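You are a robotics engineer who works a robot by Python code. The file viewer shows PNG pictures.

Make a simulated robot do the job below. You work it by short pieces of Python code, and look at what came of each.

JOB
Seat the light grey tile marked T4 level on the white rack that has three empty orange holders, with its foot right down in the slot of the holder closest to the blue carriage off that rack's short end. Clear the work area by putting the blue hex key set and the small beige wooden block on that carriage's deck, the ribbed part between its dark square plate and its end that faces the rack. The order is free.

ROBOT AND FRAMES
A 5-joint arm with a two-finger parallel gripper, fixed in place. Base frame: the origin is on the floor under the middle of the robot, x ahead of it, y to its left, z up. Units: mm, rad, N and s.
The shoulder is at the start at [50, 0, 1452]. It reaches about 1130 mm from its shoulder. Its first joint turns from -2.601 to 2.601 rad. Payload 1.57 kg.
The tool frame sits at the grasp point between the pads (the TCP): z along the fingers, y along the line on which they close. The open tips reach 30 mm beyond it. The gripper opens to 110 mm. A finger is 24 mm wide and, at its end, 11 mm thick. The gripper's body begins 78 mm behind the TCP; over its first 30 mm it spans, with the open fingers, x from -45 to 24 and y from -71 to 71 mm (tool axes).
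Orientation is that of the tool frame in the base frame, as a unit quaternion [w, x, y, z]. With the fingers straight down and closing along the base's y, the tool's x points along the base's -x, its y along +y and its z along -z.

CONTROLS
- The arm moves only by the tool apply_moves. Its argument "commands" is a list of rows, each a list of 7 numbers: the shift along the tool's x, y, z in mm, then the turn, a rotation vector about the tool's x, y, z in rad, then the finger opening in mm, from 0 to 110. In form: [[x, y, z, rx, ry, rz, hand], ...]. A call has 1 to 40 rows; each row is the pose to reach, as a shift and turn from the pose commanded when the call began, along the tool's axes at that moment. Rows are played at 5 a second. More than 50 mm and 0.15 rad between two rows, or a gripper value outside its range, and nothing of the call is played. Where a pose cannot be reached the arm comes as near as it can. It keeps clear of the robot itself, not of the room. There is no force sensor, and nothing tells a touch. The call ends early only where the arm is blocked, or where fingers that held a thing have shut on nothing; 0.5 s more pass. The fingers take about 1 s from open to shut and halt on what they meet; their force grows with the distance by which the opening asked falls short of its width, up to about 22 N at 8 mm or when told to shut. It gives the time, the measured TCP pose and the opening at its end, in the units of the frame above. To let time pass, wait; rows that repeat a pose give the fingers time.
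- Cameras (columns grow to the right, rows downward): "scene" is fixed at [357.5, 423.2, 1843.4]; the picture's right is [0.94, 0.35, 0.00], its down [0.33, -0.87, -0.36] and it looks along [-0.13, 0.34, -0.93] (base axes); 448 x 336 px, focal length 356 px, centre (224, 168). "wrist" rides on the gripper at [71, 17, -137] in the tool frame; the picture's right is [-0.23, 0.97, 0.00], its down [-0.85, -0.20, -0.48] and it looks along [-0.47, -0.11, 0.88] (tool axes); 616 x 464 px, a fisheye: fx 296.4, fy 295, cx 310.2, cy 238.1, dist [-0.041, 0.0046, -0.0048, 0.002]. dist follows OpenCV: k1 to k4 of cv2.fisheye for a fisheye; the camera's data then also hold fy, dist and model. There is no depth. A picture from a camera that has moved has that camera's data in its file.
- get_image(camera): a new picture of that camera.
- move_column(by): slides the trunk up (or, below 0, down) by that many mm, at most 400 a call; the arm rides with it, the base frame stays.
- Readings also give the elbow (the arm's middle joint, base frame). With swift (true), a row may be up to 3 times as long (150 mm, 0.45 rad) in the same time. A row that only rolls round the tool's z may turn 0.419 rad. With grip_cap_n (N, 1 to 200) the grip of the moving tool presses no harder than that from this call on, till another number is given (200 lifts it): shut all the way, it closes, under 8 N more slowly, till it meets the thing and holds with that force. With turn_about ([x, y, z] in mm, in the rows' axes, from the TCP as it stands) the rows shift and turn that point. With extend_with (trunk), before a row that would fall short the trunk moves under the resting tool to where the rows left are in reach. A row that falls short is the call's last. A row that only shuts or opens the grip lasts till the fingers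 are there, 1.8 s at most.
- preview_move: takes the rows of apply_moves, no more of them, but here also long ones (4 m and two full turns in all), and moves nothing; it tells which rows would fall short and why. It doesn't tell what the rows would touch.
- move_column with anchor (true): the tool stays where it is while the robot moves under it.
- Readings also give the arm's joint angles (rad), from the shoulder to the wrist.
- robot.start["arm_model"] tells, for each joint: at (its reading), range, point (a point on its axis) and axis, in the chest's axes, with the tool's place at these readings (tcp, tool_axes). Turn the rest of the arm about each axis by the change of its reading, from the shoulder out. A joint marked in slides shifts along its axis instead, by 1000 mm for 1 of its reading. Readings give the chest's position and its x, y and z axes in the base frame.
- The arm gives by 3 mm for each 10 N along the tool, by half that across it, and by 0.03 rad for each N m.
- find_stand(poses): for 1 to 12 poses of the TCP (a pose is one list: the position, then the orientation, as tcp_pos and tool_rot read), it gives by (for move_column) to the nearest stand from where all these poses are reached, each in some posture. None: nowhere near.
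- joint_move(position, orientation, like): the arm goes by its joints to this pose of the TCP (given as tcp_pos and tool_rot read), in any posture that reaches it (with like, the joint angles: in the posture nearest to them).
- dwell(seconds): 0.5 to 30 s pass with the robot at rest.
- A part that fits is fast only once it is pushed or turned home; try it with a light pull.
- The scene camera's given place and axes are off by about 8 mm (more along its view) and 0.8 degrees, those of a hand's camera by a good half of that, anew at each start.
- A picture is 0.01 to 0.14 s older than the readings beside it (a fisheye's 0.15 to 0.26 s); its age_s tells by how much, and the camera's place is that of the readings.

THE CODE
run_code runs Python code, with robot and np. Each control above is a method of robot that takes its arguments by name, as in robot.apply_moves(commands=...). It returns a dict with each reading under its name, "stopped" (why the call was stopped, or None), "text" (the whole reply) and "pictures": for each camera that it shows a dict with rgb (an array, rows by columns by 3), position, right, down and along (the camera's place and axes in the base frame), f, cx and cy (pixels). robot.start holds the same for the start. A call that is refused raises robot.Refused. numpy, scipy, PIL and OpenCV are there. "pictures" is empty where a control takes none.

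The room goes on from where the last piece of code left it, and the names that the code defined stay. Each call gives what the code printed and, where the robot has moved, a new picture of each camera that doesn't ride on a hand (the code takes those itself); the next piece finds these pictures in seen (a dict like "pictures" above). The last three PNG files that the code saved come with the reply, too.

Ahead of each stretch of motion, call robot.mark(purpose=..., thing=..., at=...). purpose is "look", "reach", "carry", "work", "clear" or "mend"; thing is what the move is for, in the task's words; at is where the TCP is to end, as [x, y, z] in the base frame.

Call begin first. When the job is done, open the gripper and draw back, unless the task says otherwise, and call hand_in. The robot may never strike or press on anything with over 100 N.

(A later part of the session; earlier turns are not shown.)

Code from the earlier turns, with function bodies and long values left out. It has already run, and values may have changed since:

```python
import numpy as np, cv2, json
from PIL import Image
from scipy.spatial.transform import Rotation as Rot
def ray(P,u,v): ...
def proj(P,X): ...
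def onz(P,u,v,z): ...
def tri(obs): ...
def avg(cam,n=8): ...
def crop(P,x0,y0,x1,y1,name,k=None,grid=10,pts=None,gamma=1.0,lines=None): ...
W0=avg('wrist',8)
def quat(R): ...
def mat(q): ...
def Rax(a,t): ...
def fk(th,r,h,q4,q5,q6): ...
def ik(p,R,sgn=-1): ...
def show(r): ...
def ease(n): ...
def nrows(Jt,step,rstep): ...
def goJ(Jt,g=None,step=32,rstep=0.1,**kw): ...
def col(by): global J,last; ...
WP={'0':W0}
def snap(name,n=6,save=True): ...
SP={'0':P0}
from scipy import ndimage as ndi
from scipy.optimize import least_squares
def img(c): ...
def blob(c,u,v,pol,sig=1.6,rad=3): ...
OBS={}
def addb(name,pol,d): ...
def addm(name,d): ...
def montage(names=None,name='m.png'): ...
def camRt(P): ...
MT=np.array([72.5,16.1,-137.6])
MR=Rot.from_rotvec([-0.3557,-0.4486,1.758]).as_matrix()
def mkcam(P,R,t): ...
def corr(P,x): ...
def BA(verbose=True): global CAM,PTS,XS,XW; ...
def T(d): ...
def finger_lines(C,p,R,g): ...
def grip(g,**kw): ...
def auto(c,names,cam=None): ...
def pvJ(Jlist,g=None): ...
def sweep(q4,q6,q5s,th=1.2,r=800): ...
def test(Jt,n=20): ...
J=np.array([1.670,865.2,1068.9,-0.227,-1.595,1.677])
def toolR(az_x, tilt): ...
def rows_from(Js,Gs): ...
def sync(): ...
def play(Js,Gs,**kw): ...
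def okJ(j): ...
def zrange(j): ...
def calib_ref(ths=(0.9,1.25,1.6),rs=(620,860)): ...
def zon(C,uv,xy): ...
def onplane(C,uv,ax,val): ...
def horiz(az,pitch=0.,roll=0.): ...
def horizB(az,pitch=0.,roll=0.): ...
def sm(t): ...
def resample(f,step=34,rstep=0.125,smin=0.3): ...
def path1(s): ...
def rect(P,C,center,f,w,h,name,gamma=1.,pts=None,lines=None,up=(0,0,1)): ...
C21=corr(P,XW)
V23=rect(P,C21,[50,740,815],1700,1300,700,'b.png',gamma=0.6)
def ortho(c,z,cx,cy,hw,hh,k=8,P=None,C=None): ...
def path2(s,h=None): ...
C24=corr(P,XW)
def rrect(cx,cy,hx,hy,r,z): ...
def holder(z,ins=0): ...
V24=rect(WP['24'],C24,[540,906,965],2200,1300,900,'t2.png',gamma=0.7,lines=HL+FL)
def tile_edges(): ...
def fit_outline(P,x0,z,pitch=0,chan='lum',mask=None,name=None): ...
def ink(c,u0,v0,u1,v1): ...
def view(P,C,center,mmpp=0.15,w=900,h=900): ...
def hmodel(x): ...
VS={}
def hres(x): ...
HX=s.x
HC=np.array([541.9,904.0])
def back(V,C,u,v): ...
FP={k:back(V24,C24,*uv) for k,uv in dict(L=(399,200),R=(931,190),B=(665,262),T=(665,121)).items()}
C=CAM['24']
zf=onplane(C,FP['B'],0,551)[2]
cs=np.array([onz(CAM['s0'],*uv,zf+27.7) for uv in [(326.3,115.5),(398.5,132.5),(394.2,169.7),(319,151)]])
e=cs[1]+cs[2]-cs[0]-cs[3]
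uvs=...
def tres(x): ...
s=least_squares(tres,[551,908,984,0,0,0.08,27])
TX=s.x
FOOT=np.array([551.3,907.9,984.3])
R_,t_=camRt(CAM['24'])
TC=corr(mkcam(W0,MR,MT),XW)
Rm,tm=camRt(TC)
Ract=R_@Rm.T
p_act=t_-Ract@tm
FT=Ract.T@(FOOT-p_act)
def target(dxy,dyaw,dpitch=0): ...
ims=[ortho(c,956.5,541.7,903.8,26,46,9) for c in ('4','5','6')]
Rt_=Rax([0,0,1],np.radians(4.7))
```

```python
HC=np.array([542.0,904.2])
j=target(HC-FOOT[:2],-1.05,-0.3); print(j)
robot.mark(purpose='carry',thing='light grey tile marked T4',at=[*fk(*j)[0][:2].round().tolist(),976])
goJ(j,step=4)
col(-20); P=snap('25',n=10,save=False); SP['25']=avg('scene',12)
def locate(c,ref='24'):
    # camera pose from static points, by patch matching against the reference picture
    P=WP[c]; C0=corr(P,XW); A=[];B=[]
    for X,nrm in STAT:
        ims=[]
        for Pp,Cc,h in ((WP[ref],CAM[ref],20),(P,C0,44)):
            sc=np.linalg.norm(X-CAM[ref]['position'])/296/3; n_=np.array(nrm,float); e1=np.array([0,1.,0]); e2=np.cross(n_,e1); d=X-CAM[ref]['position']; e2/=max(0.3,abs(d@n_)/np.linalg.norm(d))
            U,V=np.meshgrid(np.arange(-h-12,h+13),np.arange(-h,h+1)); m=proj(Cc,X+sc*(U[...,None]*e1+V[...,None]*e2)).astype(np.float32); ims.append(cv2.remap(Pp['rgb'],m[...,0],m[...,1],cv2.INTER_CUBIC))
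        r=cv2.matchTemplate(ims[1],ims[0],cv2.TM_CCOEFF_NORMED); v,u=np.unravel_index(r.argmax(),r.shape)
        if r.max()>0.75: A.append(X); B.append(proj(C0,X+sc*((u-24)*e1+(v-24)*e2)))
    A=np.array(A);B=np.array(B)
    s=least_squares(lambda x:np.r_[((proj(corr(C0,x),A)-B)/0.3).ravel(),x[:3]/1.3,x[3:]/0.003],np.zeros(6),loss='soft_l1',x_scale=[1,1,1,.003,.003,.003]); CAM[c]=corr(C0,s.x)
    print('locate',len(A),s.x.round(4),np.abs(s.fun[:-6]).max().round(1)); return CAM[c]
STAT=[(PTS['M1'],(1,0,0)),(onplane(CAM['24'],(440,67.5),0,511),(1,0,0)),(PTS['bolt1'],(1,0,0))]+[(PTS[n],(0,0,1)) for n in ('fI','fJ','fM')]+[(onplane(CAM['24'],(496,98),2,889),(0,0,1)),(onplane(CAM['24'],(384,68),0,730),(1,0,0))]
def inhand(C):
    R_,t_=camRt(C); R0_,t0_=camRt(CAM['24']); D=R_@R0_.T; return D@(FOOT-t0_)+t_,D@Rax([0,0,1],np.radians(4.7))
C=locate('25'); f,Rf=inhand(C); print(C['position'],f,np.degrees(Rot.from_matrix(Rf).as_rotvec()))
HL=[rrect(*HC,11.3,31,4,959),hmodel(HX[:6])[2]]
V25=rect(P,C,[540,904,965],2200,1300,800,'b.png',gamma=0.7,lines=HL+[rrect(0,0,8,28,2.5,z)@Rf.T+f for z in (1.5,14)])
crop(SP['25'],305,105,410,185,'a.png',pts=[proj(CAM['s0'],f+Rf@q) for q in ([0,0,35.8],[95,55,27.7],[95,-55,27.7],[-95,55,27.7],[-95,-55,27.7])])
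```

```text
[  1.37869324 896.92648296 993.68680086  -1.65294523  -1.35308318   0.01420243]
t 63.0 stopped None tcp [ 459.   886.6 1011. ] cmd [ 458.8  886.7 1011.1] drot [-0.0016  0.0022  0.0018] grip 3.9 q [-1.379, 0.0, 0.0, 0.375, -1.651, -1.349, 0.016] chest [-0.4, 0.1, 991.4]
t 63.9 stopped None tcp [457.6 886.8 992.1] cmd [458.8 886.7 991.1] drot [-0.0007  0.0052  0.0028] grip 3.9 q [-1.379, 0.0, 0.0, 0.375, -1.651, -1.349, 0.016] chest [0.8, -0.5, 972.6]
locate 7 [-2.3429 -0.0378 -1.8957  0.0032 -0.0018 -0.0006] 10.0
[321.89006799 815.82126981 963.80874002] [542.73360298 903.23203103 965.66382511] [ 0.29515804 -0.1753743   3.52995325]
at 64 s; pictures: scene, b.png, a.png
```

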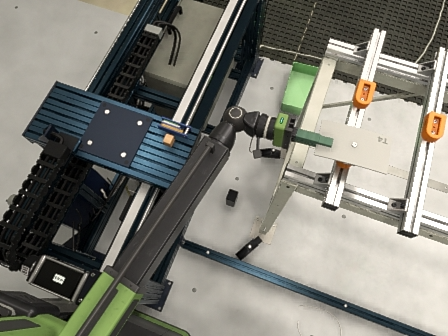

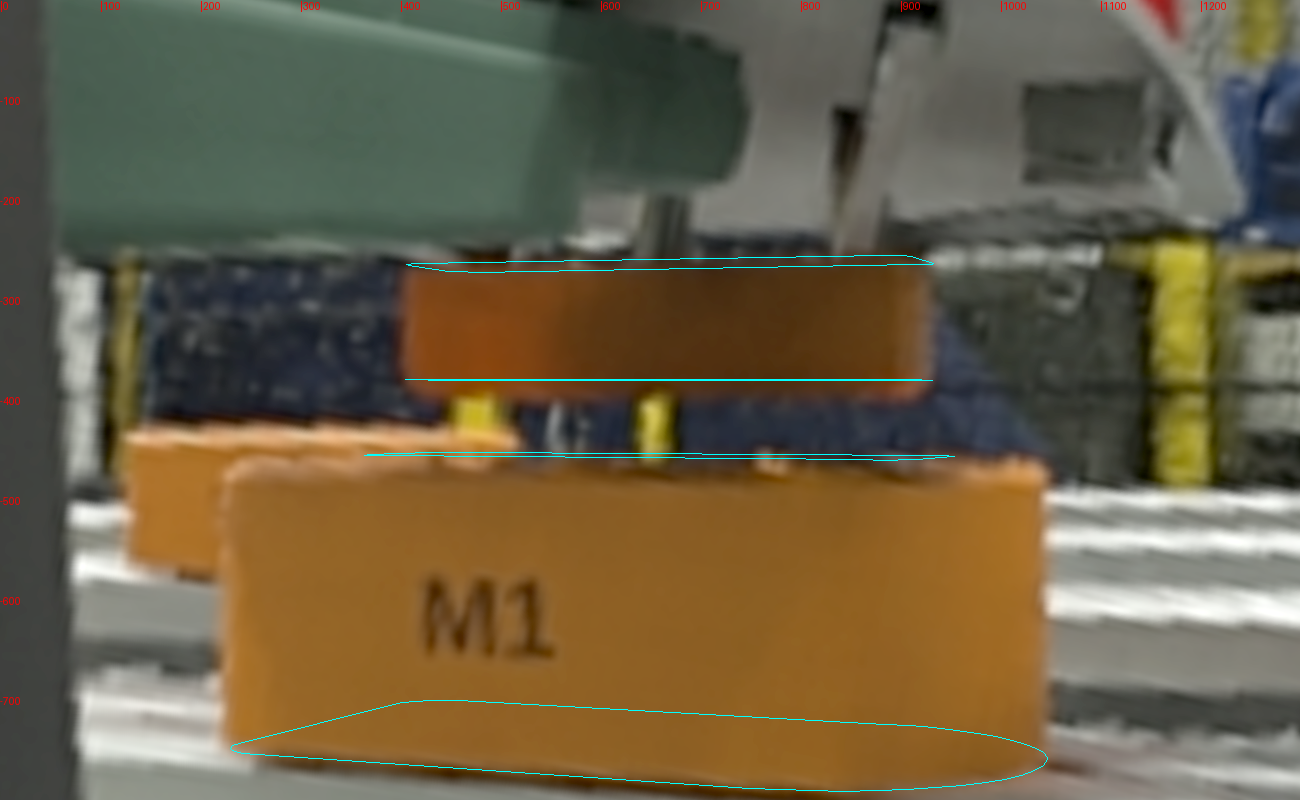

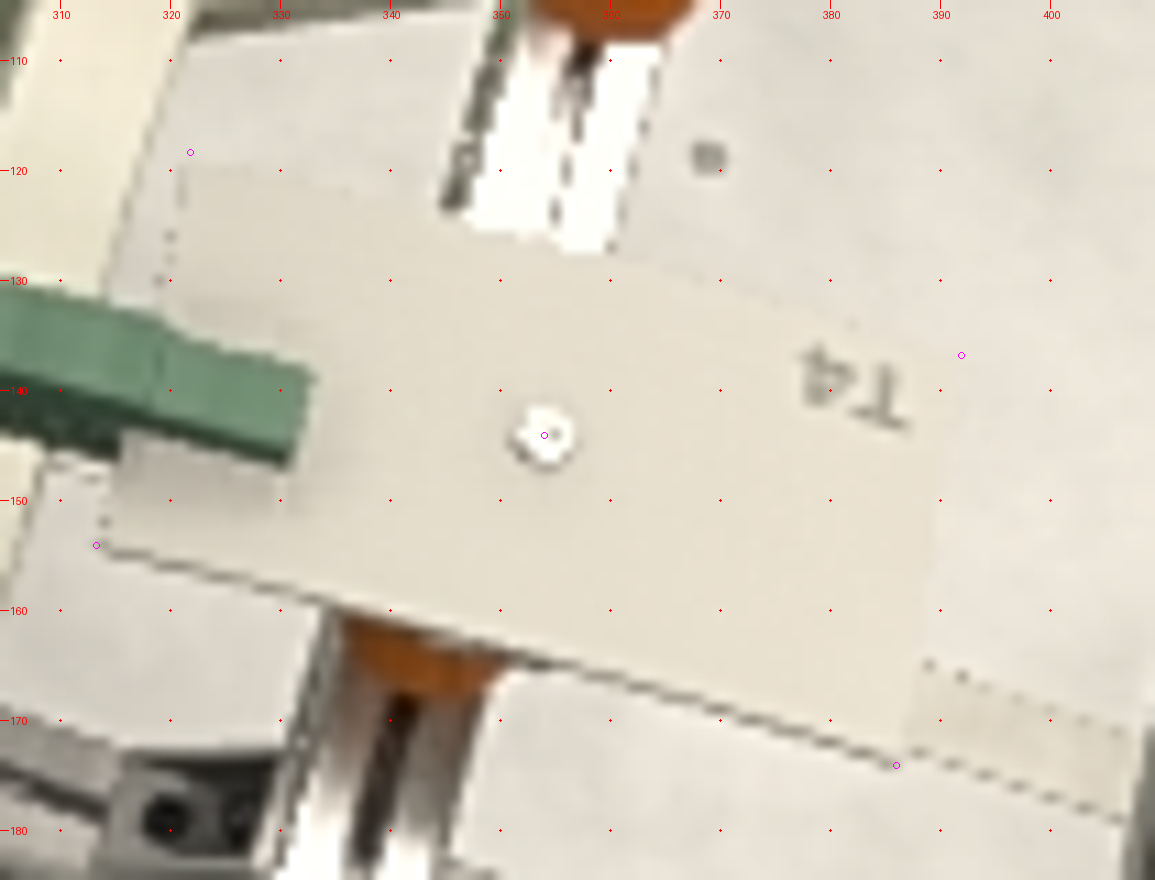

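```python
def check(c,gam=0.7):
    P=snap(c,n=10,save=False); SP[c]=avg('scene',12)
    C=locate(c); f,Rf=inhand(C); print(C['position'].round(1),'foot if rigid',f.round(1),np.degrees(Rot.from_matrix(Rf).as_rotvec()).round(2))
    V=rect(P,C,[540,904,962],2000,1300,800,'b.png',gamma=gam,lines=[rrect(*HC,11.3,31,4,958.3),rrect(0,0,8,28,2.5,14)@Rf.T+f])
    crop(SP[c],300,105,405,185,'a.png',pts=[proj(CAM['s0'],np.array([*HC,947])+q) for q in ([0,0,35.8],[95,55,27.7],[95,-55,27.7],[-95,55,27.7],[-95,-55,27.7])]); return V
col(-16); V26=check('26')
```

```text
t 64.8 stopped None tcp [456.9 886.7 981. ] cmd [458.8 886.7 975.1] drot [ 0.0066 -0.0197  0.0041] grip 3.9 q [-1.379, 0.0, 0.0, 0.377, -1.674, -1.351, 0.024] chest [0.1, 0.2, 955.6]
locate 2 [-0.1284 -1.4332 -1.3197  0.001   0.0006 -0.001 ] 0.3
[321.  815.9 947.9] foot if rigid [541.7 903.4 955.2] [ 0.41 -1.53  3.56]
at 65 s; pictures: scene, b.png, a.png
```

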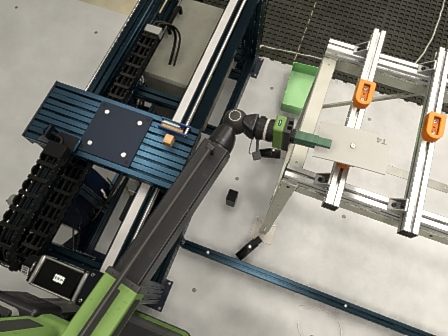

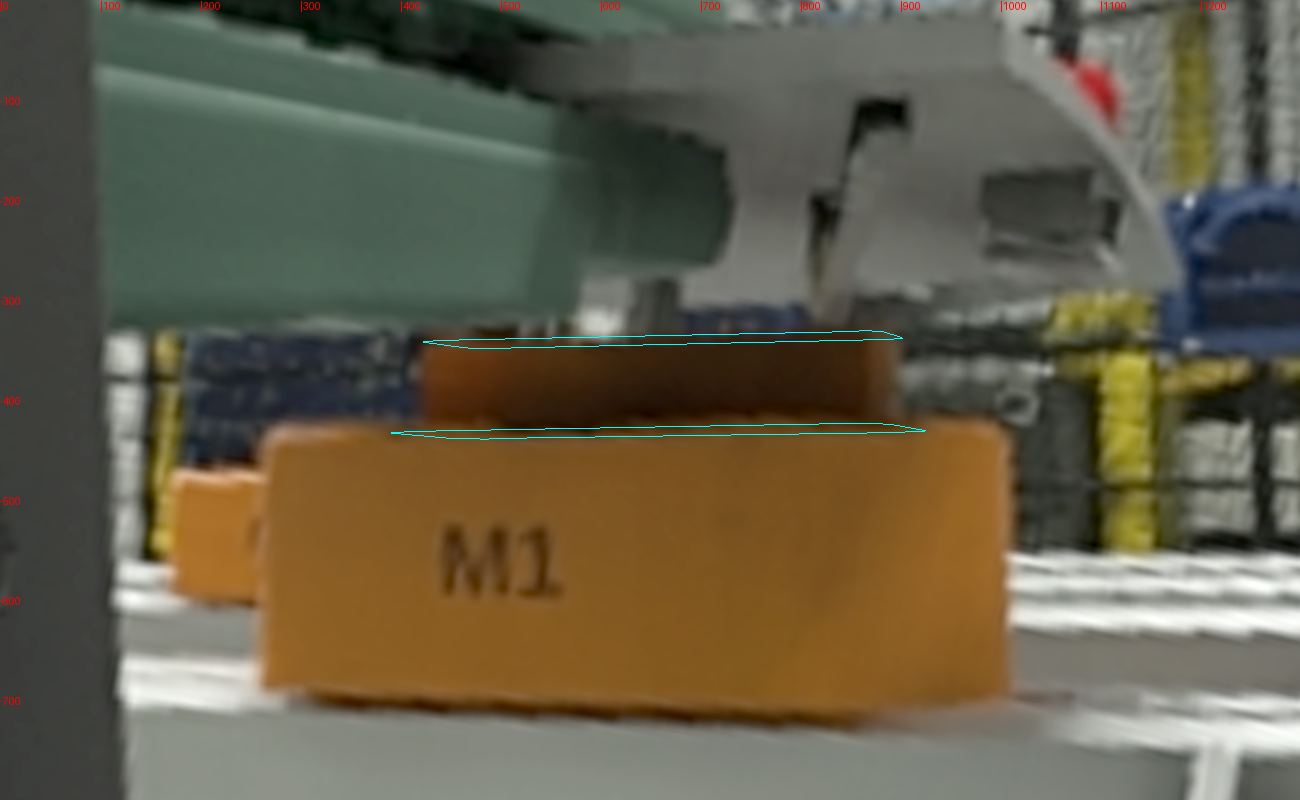

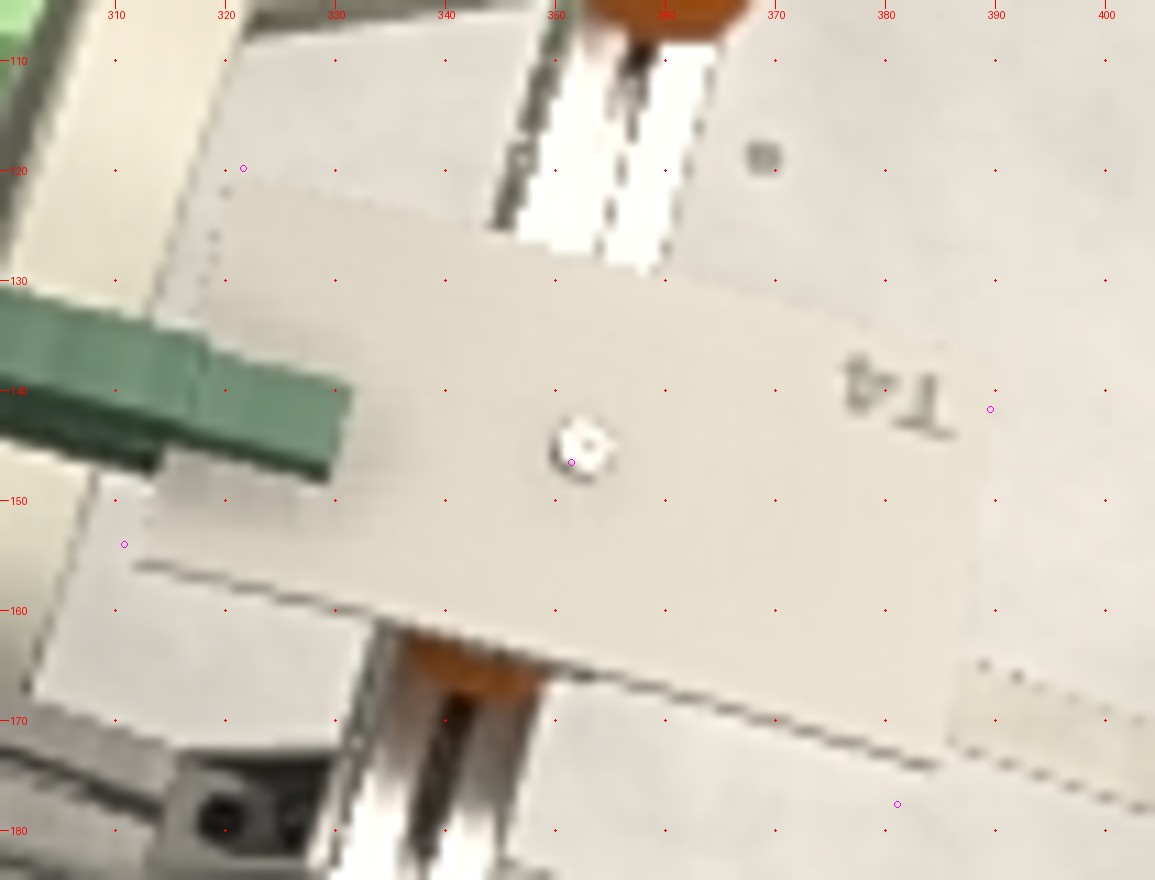

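```python
robot.mark(purpose='work',thing='light grey tile marked T4',at=[459,887,975])
grip(23); V27=check('27')
```

```text
t 65.6 stopped None tcp [458.3 887.8 976.8] cmd [458.8 886.7 975.1] drot [ 0.0004 -0.0018  0.0039] grip 22.7 q [-1.379, 0.0, 0.0, 0.375, -1.655, -1.349, 0.012] chest [0.5, 0.6, 955.5]
locate 2 [-1.3736  0.7875 -5.2154  0.0001 -0.0009 -0.0009] 6.3
[317.7 814.8 945.7] foot if rigid [538.5 902.4 948. ] [-0.02 -0.4   3.58]
at 66 s; pictures: scene, b.png, a.png
```

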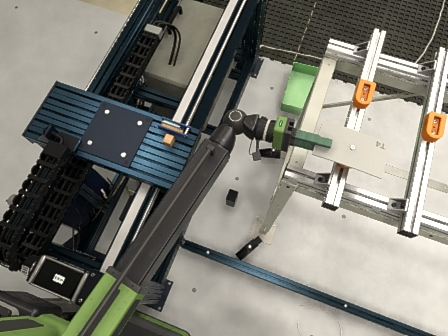

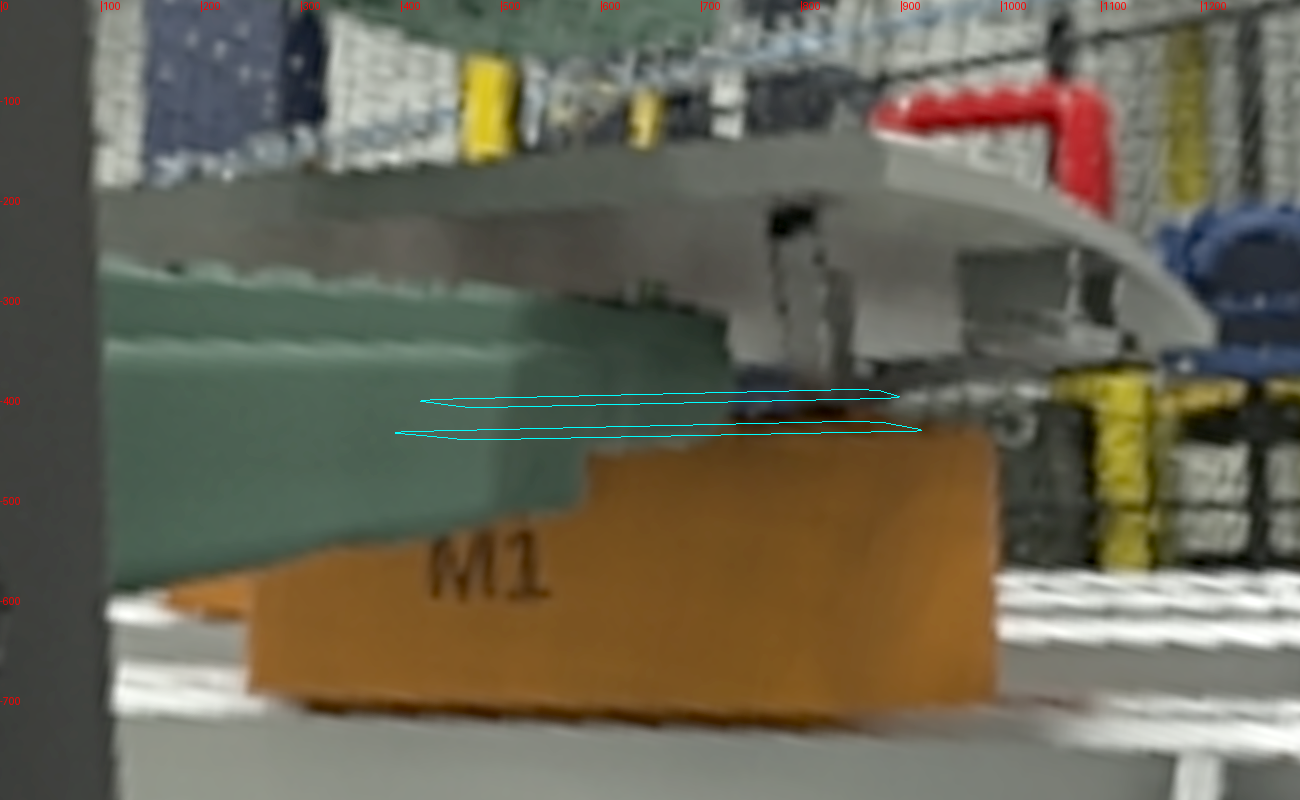

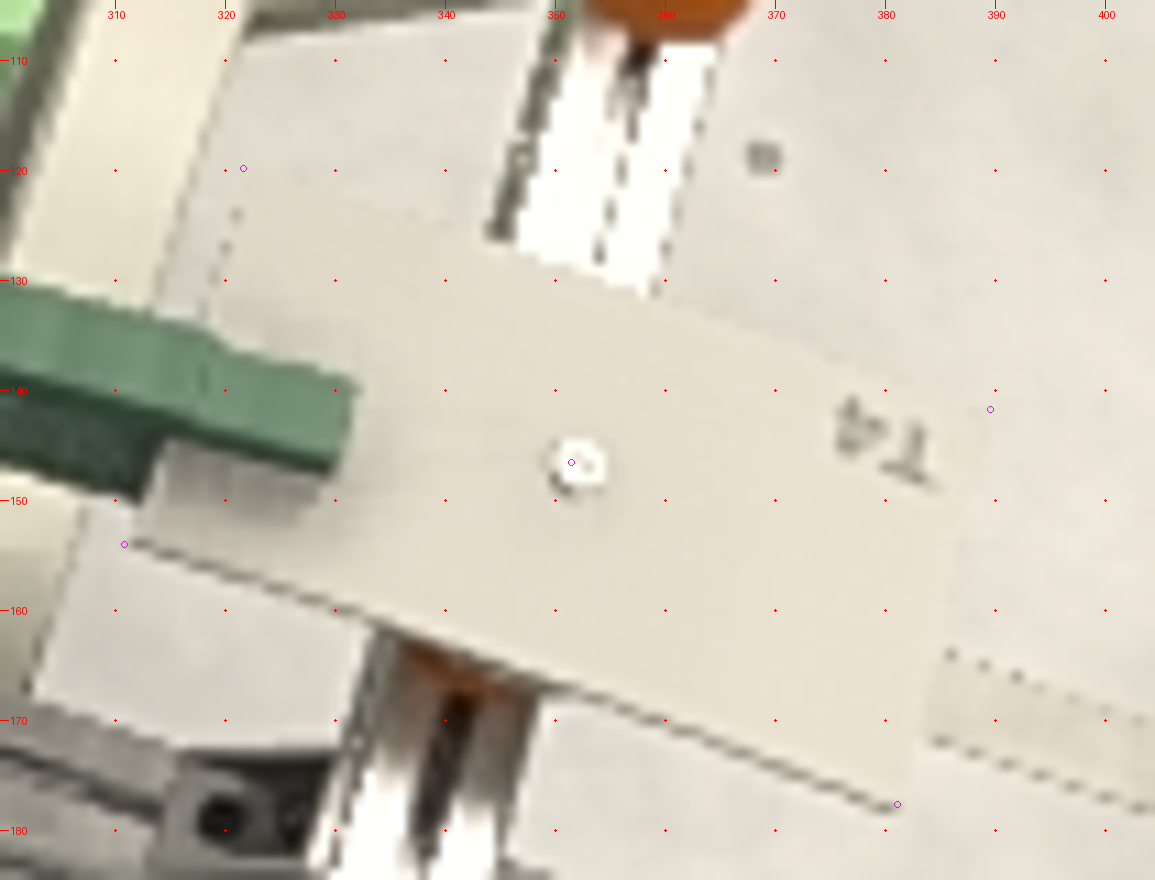

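```python
p,R=fk(*J); pe=p+[-105,0,0]
robot.mark(purpose='clear',thing='light grey tile marked T4',at=pe.round().tolist())
ds=[1,4,10,20,35,53,71,87,99,105]; gs=[32,40,44,46,46,46,46,46,46,46]
play([ik(p+[-d,0,0],R,-1) for d in ds],gs)
P=snap('28',n=12,save=False); SP['28']=avg('scene',12); C=corr(P,XW)
V28=rect(P,C,[530,904,962],2700,1400,600,'b.png',gamma=0.7)
crop(SP['28'],100,70,448,230,'a.png',k=4,grid=50)
print(C['position'])
```

```text
t 67.9 stopped None tcp [354.5 887.7 976.1] cmd [353.8 886.7 975.1] drot [-0.0037  0.0002  0.0057] grip 46.7 q [-1.494, 0.0, 0.0, 0.363, -1.651, -1.463, 0.002] chest [0.4, 0.6, 955.5]
[219.13835265 818.13057431 945.82646396]
at 68 s; pictures: scene, b.png, a.png
```

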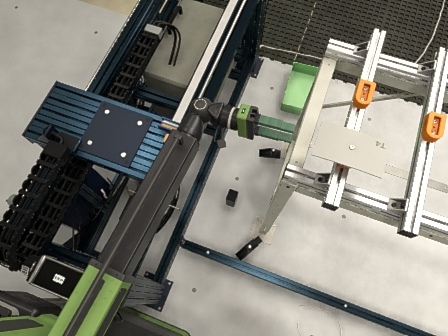

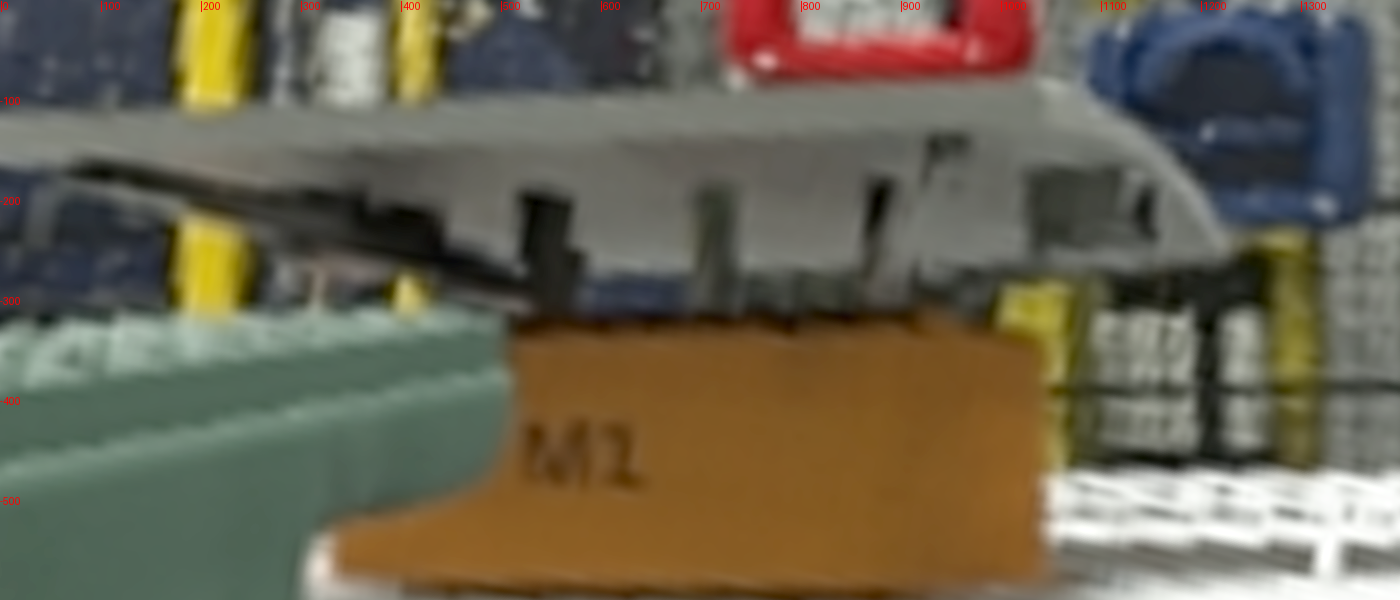

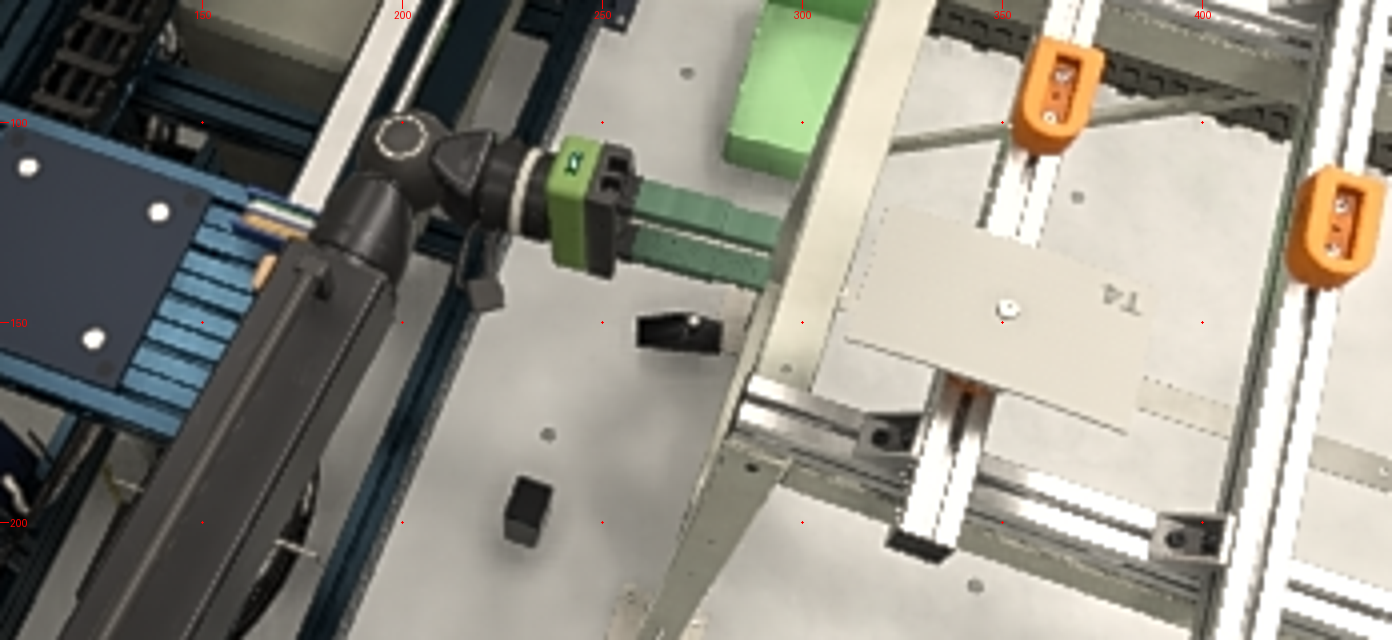

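```python
for n,uv,x in [('near corner',(1058,126),447),('near edge',(60,160),447),('far corner',(1238,250),637),('far edge',(620,272),637),('rim',(700,333),520),('foot top',(700,320),534),('holder base',(700,590),519)]:
    print(n,onplane(V28,uv,0,x).round(1))
```

```text
near corner [447.  849.6 972. ]
near edge [447.  943.5 971.7]
far corner [637.  848.4 974.1]
far edge [637.  947.  972.3]
rim [520.  901.2 957.7]
foot top [534.  905.1 959.8]
holder base [519.  901.  928.1]
at 68 s; pictures: none, as the robot has not moved
```

```python
robot.mark(purpose='clear',thing='light grey tile marked T4',at=[354,887,1125])
col(150); P=snap('29',n=6); SP['29']=avg('scene',8); crop(SP['29'],100,60,448,230,'a.png',k=4,grid=50)
```

```text
t 70.1 stopped None tcp [ 354.6  887.1 1125.4] cmd [ 353.8  886.7 1125.1] drot [-0.0037  0.0002  0.0057] grip 46.7 q [-1.496, 0.0, 0.0, 0.361, -1.653, -1.464, 0.002] chest [-0.3, 0.2, 1105.7]
at 70 s; pictures: scene, w29.png, a.png
```

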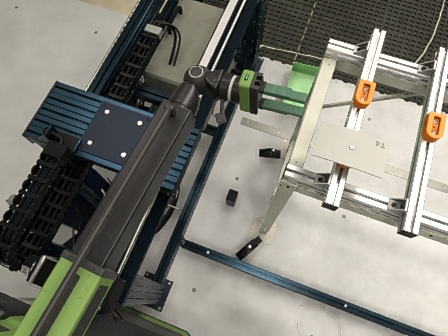

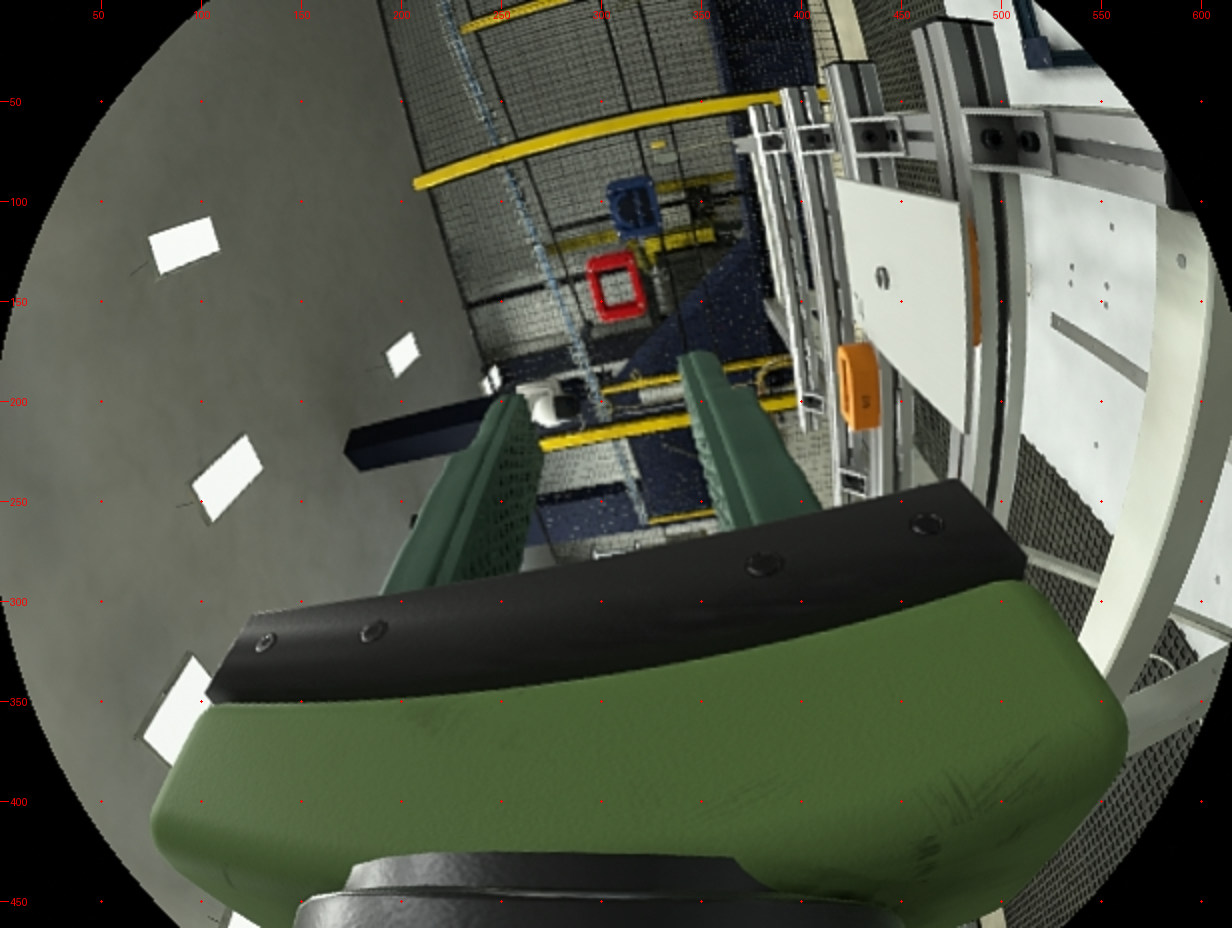

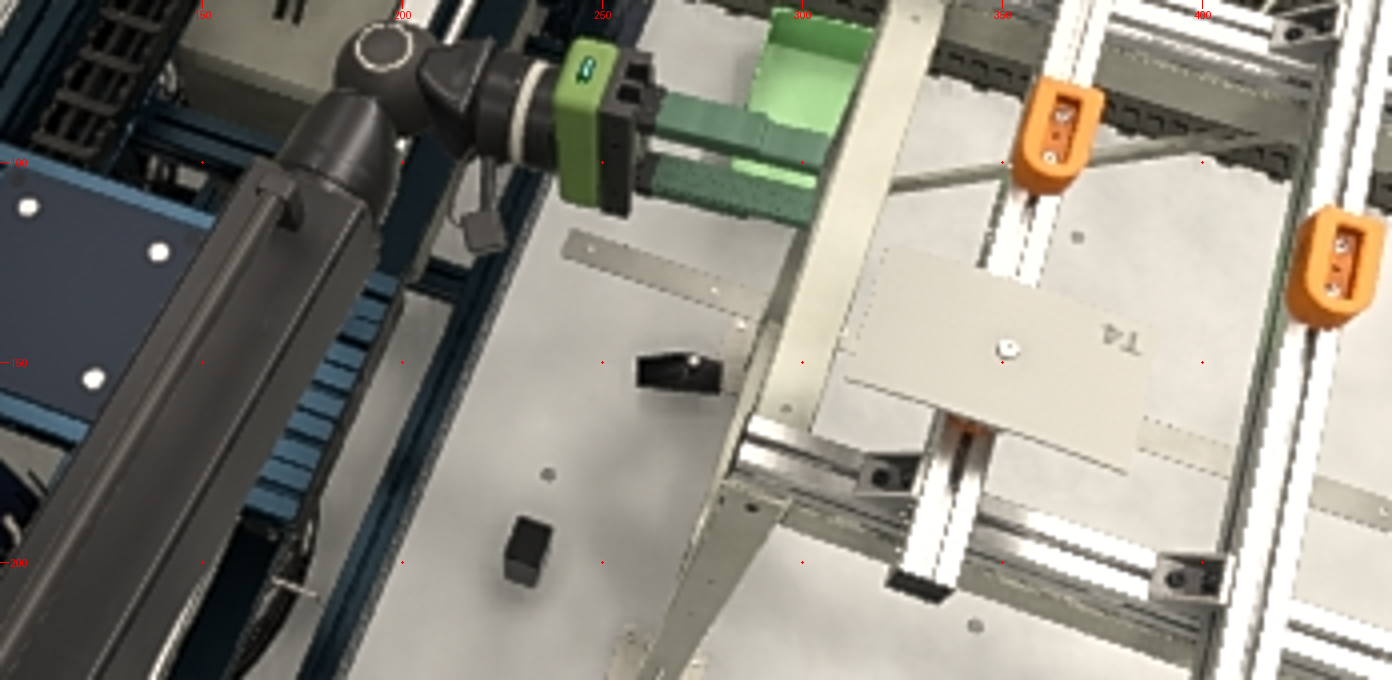

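Request:
hand_in()

```text
Handed in.
```

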